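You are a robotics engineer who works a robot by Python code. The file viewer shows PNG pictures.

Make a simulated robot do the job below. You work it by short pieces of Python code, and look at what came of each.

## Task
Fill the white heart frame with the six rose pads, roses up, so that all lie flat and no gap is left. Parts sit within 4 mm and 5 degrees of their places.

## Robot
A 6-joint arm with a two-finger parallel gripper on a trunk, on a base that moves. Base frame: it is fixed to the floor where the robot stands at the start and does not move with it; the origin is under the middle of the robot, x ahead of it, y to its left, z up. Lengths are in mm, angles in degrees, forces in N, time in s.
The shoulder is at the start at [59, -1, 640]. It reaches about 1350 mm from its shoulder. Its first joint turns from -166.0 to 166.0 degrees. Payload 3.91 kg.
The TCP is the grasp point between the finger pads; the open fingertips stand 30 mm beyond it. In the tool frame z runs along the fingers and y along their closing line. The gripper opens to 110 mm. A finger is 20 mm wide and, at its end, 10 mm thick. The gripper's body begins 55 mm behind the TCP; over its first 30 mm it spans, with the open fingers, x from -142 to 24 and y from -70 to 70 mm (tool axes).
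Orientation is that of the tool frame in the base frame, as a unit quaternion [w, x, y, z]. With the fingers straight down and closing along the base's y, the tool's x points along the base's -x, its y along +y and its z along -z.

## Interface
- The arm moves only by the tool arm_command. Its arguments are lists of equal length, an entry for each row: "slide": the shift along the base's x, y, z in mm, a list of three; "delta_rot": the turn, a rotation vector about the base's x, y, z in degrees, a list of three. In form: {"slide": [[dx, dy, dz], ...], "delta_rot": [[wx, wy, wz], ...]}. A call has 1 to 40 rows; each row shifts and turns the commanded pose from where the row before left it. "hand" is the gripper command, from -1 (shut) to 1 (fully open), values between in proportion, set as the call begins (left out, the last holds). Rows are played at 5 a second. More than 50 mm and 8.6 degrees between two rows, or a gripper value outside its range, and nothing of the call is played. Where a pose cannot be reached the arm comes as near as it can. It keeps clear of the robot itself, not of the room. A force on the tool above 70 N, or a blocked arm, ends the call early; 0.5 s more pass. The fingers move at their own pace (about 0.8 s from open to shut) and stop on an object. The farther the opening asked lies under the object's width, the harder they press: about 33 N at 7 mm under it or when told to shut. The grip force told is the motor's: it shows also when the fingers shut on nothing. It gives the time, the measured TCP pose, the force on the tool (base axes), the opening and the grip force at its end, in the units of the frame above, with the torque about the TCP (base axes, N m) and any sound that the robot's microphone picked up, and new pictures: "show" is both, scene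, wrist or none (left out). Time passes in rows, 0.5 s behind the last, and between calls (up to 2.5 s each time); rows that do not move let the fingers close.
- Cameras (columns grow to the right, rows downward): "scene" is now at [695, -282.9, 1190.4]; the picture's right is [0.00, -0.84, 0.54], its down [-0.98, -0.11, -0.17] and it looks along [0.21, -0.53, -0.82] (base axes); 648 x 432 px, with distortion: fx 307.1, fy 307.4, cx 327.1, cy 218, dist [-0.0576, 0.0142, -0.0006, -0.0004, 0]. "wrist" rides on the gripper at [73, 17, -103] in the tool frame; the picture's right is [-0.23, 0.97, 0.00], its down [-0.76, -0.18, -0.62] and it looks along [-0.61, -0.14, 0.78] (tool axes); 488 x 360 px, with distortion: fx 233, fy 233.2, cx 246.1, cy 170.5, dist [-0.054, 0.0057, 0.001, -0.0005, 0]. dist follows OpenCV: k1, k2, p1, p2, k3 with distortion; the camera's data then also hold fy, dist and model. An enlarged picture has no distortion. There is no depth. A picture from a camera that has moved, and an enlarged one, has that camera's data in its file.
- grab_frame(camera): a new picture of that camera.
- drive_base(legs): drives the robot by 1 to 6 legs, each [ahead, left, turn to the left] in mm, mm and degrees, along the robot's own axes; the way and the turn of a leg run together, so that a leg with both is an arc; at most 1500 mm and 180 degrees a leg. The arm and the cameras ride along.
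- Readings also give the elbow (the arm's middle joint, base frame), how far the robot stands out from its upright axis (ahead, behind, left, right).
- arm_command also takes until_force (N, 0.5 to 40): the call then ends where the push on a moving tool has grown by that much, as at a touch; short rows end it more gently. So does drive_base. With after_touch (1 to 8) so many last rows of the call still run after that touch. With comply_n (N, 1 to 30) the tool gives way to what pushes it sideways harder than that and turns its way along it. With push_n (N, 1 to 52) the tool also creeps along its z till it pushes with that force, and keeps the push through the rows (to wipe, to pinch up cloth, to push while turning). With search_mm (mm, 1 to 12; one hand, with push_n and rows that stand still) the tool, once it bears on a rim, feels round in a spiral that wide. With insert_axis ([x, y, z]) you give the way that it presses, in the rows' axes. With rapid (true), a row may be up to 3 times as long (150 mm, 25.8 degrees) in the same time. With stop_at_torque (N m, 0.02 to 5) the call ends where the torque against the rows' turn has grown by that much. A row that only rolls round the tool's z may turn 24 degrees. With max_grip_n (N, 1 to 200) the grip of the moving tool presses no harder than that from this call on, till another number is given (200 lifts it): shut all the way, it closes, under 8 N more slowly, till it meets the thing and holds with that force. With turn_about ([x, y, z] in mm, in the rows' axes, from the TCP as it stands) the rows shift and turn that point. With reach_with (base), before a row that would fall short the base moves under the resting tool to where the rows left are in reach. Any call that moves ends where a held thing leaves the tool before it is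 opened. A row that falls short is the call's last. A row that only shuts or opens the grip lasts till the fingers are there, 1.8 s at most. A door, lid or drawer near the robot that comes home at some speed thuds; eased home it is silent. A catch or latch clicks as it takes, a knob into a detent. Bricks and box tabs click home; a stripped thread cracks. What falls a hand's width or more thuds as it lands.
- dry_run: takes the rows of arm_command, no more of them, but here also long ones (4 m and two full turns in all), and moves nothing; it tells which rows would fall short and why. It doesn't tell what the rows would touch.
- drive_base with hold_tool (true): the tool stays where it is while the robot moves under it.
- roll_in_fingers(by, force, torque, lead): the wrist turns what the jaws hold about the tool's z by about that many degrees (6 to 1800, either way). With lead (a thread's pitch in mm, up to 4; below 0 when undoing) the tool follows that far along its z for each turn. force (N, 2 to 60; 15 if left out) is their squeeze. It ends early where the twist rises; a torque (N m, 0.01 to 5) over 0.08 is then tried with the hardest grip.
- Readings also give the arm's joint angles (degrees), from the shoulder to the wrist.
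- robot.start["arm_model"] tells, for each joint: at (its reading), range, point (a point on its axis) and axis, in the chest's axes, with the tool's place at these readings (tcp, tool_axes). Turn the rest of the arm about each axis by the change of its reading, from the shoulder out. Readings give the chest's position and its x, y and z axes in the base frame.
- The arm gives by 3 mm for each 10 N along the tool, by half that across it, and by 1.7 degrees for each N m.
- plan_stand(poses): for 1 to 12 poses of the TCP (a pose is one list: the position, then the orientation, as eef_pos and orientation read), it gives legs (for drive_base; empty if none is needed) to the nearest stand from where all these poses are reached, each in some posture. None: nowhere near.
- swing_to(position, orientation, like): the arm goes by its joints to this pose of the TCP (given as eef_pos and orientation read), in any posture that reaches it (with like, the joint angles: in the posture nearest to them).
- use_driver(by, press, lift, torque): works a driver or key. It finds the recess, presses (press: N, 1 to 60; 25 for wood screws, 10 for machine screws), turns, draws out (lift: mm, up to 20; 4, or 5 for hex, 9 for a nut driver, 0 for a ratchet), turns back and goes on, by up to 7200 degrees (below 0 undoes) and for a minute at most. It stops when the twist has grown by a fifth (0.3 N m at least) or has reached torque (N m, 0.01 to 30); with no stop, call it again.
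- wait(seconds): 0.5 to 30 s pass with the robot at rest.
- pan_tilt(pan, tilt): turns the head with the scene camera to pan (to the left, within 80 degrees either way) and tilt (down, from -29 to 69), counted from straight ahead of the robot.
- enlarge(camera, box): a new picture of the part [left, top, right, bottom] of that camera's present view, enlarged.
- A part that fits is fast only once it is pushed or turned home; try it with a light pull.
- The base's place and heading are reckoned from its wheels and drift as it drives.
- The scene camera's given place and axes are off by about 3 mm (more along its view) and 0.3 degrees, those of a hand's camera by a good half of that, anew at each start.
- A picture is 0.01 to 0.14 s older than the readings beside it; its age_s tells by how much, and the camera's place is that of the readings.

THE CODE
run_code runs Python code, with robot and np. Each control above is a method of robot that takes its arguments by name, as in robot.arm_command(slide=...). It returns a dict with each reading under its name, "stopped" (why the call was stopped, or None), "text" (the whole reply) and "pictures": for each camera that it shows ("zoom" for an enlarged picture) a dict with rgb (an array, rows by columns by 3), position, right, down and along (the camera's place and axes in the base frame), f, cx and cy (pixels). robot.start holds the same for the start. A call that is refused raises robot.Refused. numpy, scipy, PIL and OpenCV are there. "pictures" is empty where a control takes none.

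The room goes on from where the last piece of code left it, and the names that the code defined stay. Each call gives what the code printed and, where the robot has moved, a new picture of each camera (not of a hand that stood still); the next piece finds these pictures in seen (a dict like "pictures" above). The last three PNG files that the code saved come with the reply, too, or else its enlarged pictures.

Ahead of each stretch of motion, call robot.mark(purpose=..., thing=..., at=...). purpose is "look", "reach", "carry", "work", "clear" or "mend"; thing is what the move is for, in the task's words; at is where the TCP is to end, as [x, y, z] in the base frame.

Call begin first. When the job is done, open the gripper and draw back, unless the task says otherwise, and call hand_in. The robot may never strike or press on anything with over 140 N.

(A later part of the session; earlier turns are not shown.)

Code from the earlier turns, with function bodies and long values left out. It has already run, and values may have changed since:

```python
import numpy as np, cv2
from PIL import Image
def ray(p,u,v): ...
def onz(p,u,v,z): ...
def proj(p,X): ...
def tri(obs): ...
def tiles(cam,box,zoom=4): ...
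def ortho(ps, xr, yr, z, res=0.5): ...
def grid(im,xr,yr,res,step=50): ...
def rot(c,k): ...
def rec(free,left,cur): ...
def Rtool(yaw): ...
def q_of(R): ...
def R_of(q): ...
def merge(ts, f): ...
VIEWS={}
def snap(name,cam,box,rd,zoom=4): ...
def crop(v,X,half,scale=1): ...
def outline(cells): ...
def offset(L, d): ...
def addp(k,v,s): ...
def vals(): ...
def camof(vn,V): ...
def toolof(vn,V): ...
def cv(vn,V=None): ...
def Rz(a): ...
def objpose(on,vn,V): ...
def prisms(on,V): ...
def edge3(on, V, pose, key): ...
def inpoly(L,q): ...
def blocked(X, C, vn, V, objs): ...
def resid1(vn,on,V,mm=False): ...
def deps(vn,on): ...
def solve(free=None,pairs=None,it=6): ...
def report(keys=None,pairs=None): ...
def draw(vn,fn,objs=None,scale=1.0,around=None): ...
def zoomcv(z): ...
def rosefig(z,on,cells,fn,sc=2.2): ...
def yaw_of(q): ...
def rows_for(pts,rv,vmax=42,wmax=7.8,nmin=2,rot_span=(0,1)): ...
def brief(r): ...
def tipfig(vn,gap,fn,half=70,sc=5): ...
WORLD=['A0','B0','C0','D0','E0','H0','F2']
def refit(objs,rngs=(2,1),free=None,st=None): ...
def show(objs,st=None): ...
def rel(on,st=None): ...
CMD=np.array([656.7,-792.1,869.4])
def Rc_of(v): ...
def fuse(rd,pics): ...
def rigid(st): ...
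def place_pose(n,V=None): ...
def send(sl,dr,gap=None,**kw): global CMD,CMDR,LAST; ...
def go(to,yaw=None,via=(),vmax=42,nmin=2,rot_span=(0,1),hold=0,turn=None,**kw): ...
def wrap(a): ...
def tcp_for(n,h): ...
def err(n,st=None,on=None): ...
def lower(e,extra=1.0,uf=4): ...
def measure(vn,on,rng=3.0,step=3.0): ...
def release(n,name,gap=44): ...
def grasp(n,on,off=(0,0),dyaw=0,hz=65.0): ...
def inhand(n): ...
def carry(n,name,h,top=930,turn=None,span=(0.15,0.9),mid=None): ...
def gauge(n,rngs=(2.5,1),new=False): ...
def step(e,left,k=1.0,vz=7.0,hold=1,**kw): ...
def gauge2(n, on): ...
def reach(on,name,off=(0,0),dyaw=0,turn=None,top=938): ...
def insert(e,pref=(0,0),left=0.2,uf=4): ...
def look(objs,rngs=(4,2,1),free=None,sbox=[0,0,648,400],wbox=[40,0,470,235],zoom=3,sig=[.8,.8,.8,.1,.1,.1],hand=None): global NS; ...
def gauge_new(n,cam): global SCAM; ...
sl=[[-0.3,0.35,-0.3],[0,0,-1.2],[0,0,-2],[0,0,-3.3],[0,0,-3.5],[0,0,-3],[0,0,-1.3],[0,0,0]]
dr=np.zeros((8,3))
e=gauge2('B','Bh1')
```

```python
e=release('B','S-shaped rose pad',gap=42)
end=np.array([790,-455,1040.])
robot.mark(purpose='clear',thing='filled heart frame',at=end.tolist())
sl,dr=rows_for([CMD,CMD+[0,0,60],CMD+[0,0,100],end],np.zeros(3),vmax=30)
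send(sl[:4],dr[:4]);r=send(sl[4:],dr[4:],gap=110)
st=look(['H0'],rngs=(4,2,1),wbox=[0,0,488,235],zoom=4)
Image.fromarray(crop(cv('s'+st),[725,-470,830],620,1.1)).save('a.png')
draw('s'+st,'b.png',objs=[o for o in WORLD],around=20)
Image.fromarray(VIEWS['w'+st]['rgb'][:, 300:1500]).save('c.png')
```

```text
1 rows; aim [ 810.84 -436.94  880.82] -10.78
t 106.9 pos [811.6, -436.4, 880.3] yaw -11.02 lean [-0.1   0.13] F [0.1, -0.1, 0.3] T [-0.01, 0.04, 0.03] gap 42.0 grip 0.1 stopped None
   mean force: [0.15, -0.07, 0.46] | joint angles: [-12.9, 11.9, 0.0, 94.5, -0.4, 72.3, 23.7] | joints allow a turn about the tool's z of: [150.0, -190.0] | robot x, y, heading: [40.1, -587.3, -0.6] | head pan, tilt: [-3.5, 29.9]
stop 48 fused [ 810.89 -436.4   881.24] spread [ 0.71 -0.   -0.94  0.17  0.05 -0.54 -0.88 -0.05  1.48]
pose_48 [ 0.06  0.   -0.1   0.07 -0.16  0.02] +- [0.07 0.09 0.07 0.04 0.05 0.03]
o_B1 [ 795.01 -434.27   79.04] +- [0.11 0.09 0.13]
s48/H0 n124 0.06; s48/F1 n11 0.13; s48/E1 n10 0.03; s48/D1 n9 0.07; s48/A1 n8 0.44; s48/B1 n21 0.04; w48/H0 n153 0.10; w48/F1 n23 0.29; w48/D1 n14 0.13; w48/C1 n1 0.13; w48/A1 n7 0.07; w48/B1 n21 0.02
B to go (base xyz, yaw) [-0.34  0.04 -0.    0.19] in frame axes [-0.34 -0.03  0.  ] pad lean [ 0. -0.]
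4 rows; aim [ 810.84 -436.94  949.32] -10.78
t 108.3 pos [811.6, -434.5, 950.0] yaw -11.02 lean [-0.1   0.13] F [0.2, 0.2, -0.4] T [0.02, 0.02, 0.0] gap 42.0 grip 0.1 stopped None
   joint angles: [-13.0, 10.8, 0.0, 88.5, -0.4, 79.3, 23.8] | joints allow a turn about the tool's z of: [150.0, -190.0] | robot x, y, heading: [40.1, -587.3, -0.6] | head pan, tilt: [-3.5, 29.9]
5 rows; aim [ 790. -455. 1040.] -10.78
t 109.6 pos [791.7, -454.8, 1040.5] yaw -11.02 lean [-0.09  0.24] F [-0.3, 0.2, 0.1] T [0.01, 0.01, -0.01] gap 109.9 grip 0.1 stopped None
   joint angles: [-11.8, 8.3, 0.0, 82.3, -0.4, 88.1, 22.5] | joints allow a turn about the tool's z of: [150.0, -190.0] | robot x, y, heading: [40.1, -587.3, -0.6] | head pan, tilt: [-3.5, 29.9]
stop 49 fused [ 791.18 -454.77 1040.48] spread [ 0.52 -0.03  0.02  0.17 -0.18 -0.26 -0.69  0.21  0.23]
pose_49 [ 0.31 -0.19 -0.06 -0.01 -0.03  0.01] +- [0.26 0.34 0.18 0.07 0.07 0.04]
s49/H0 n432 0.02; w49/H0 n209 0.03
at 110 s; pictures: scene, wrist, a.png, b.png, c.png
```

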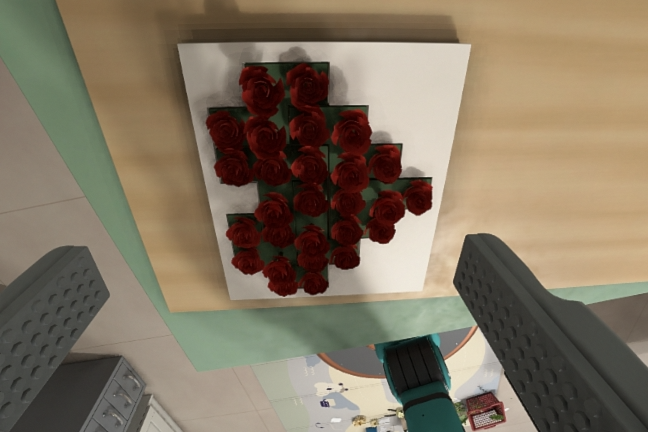

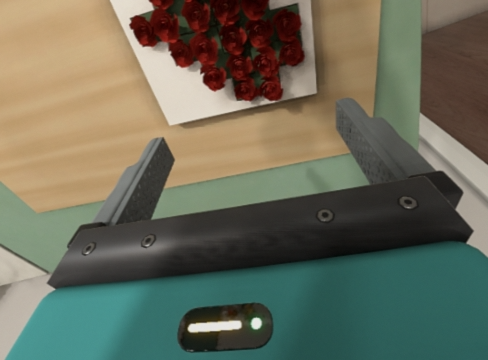

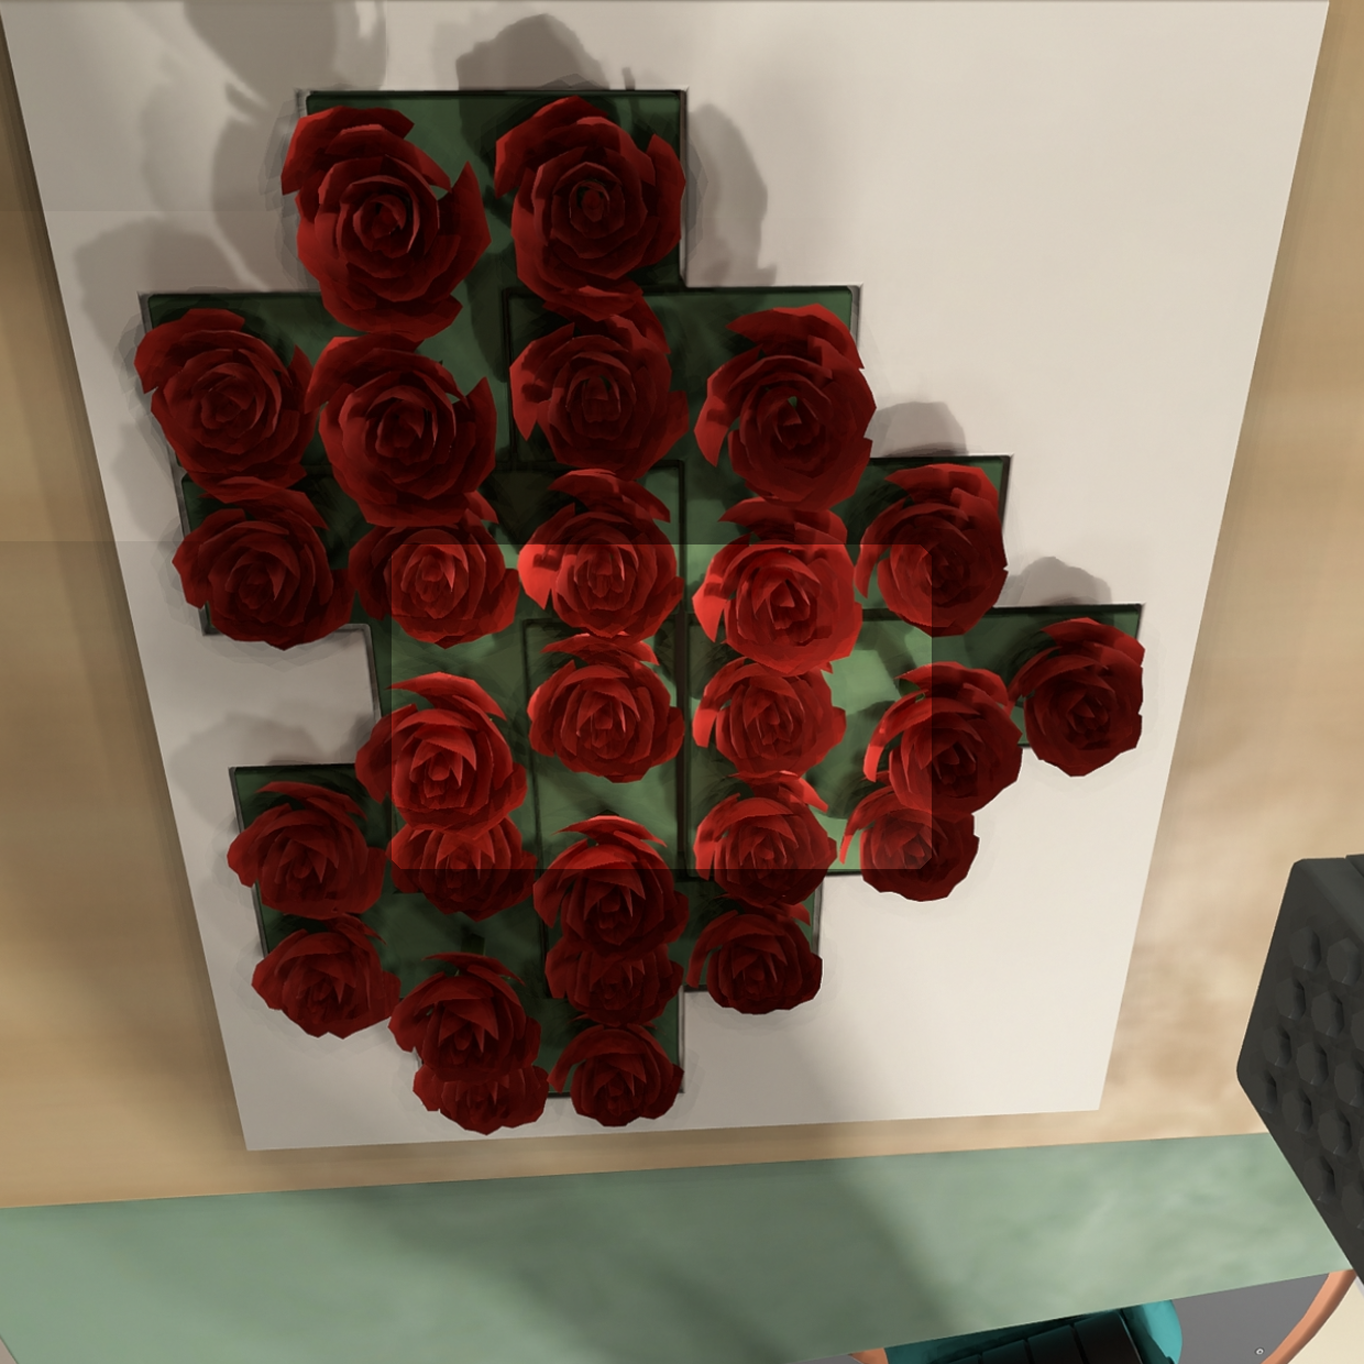

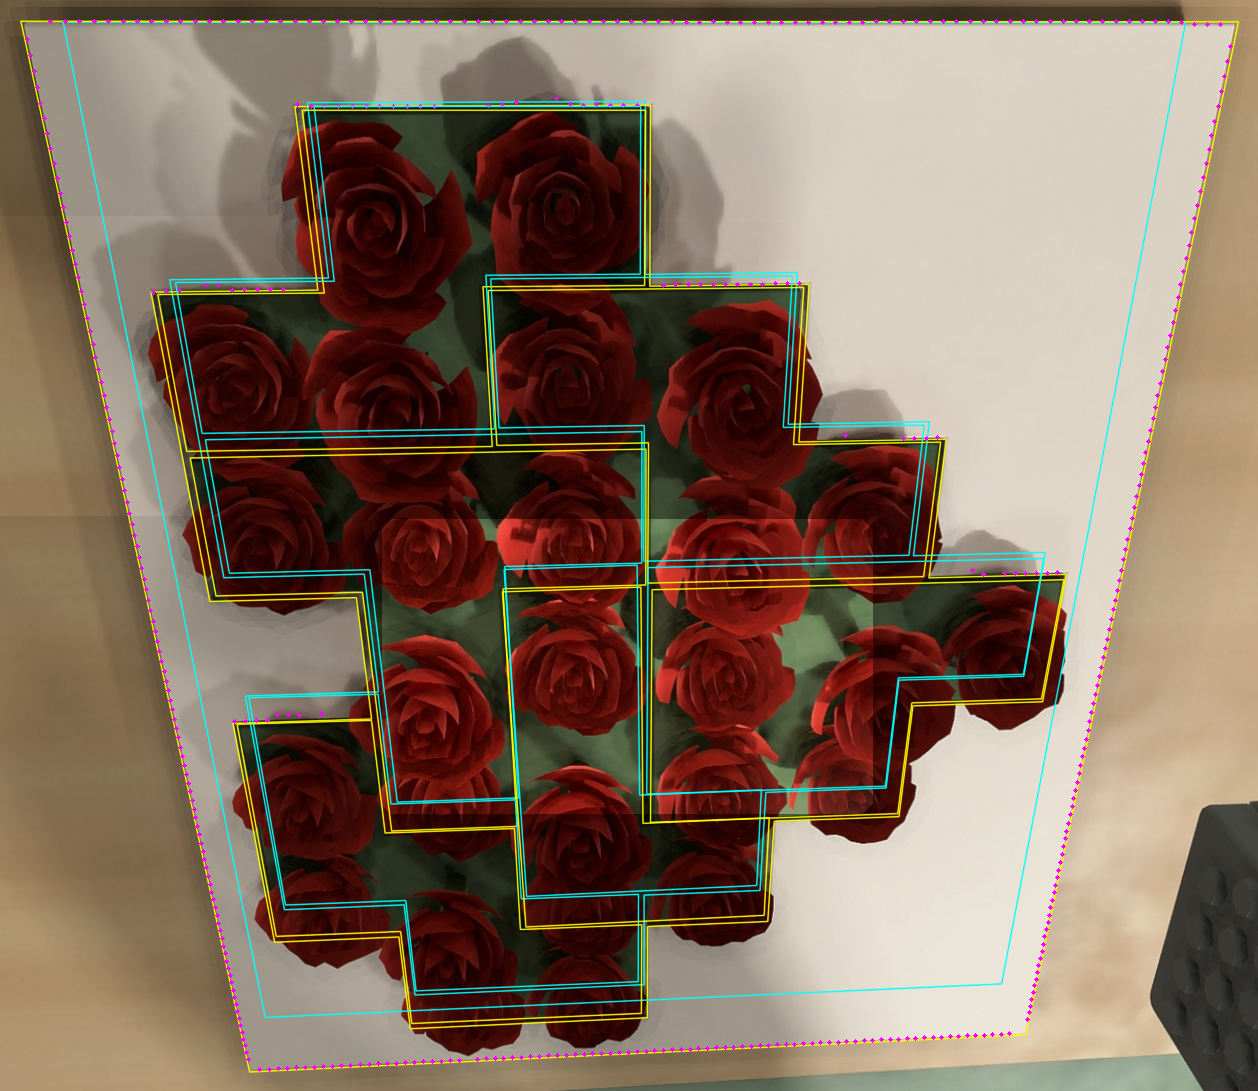

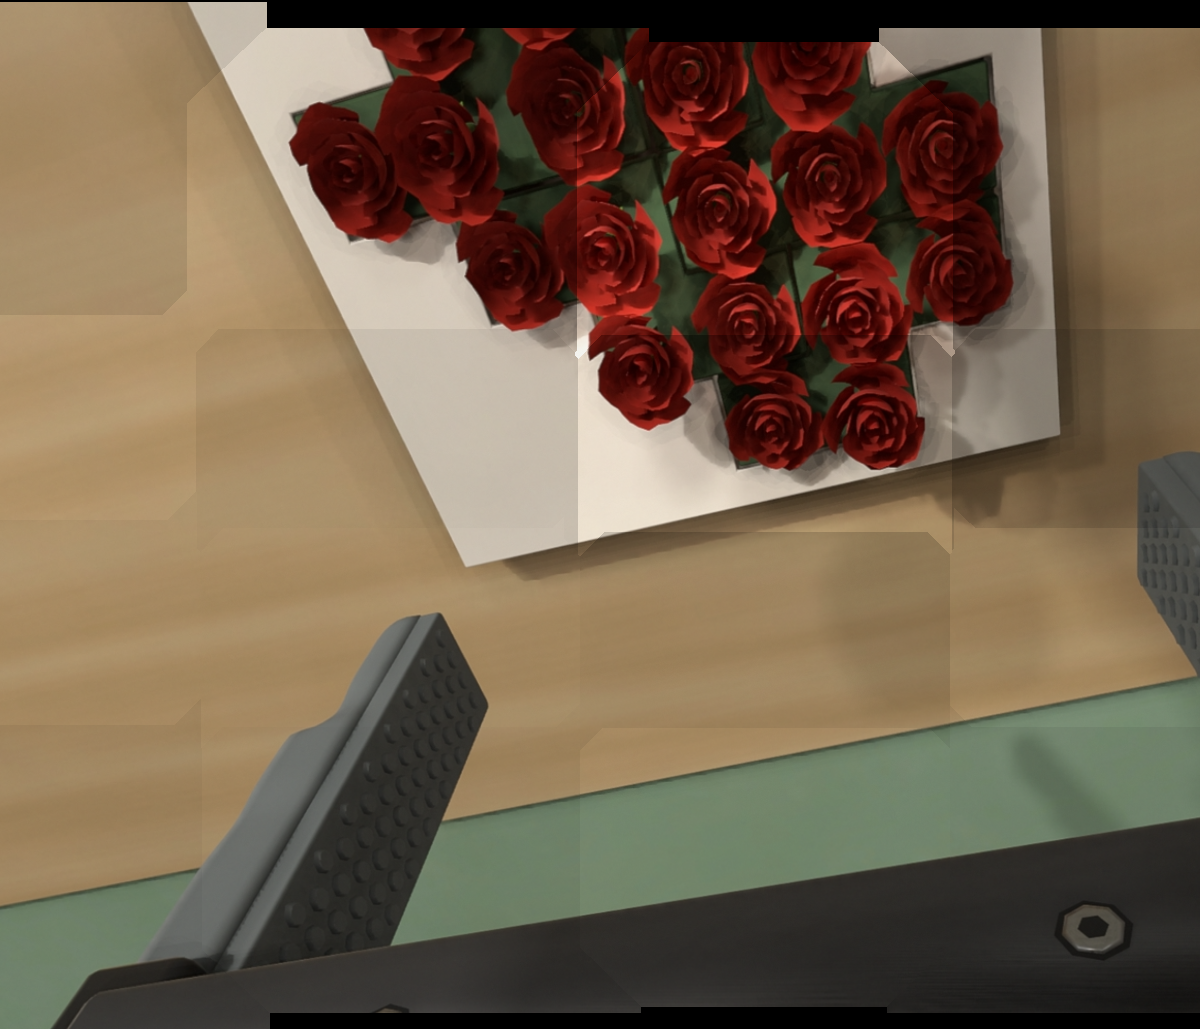

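Request:
hand_in()

```text
Handed in.
```

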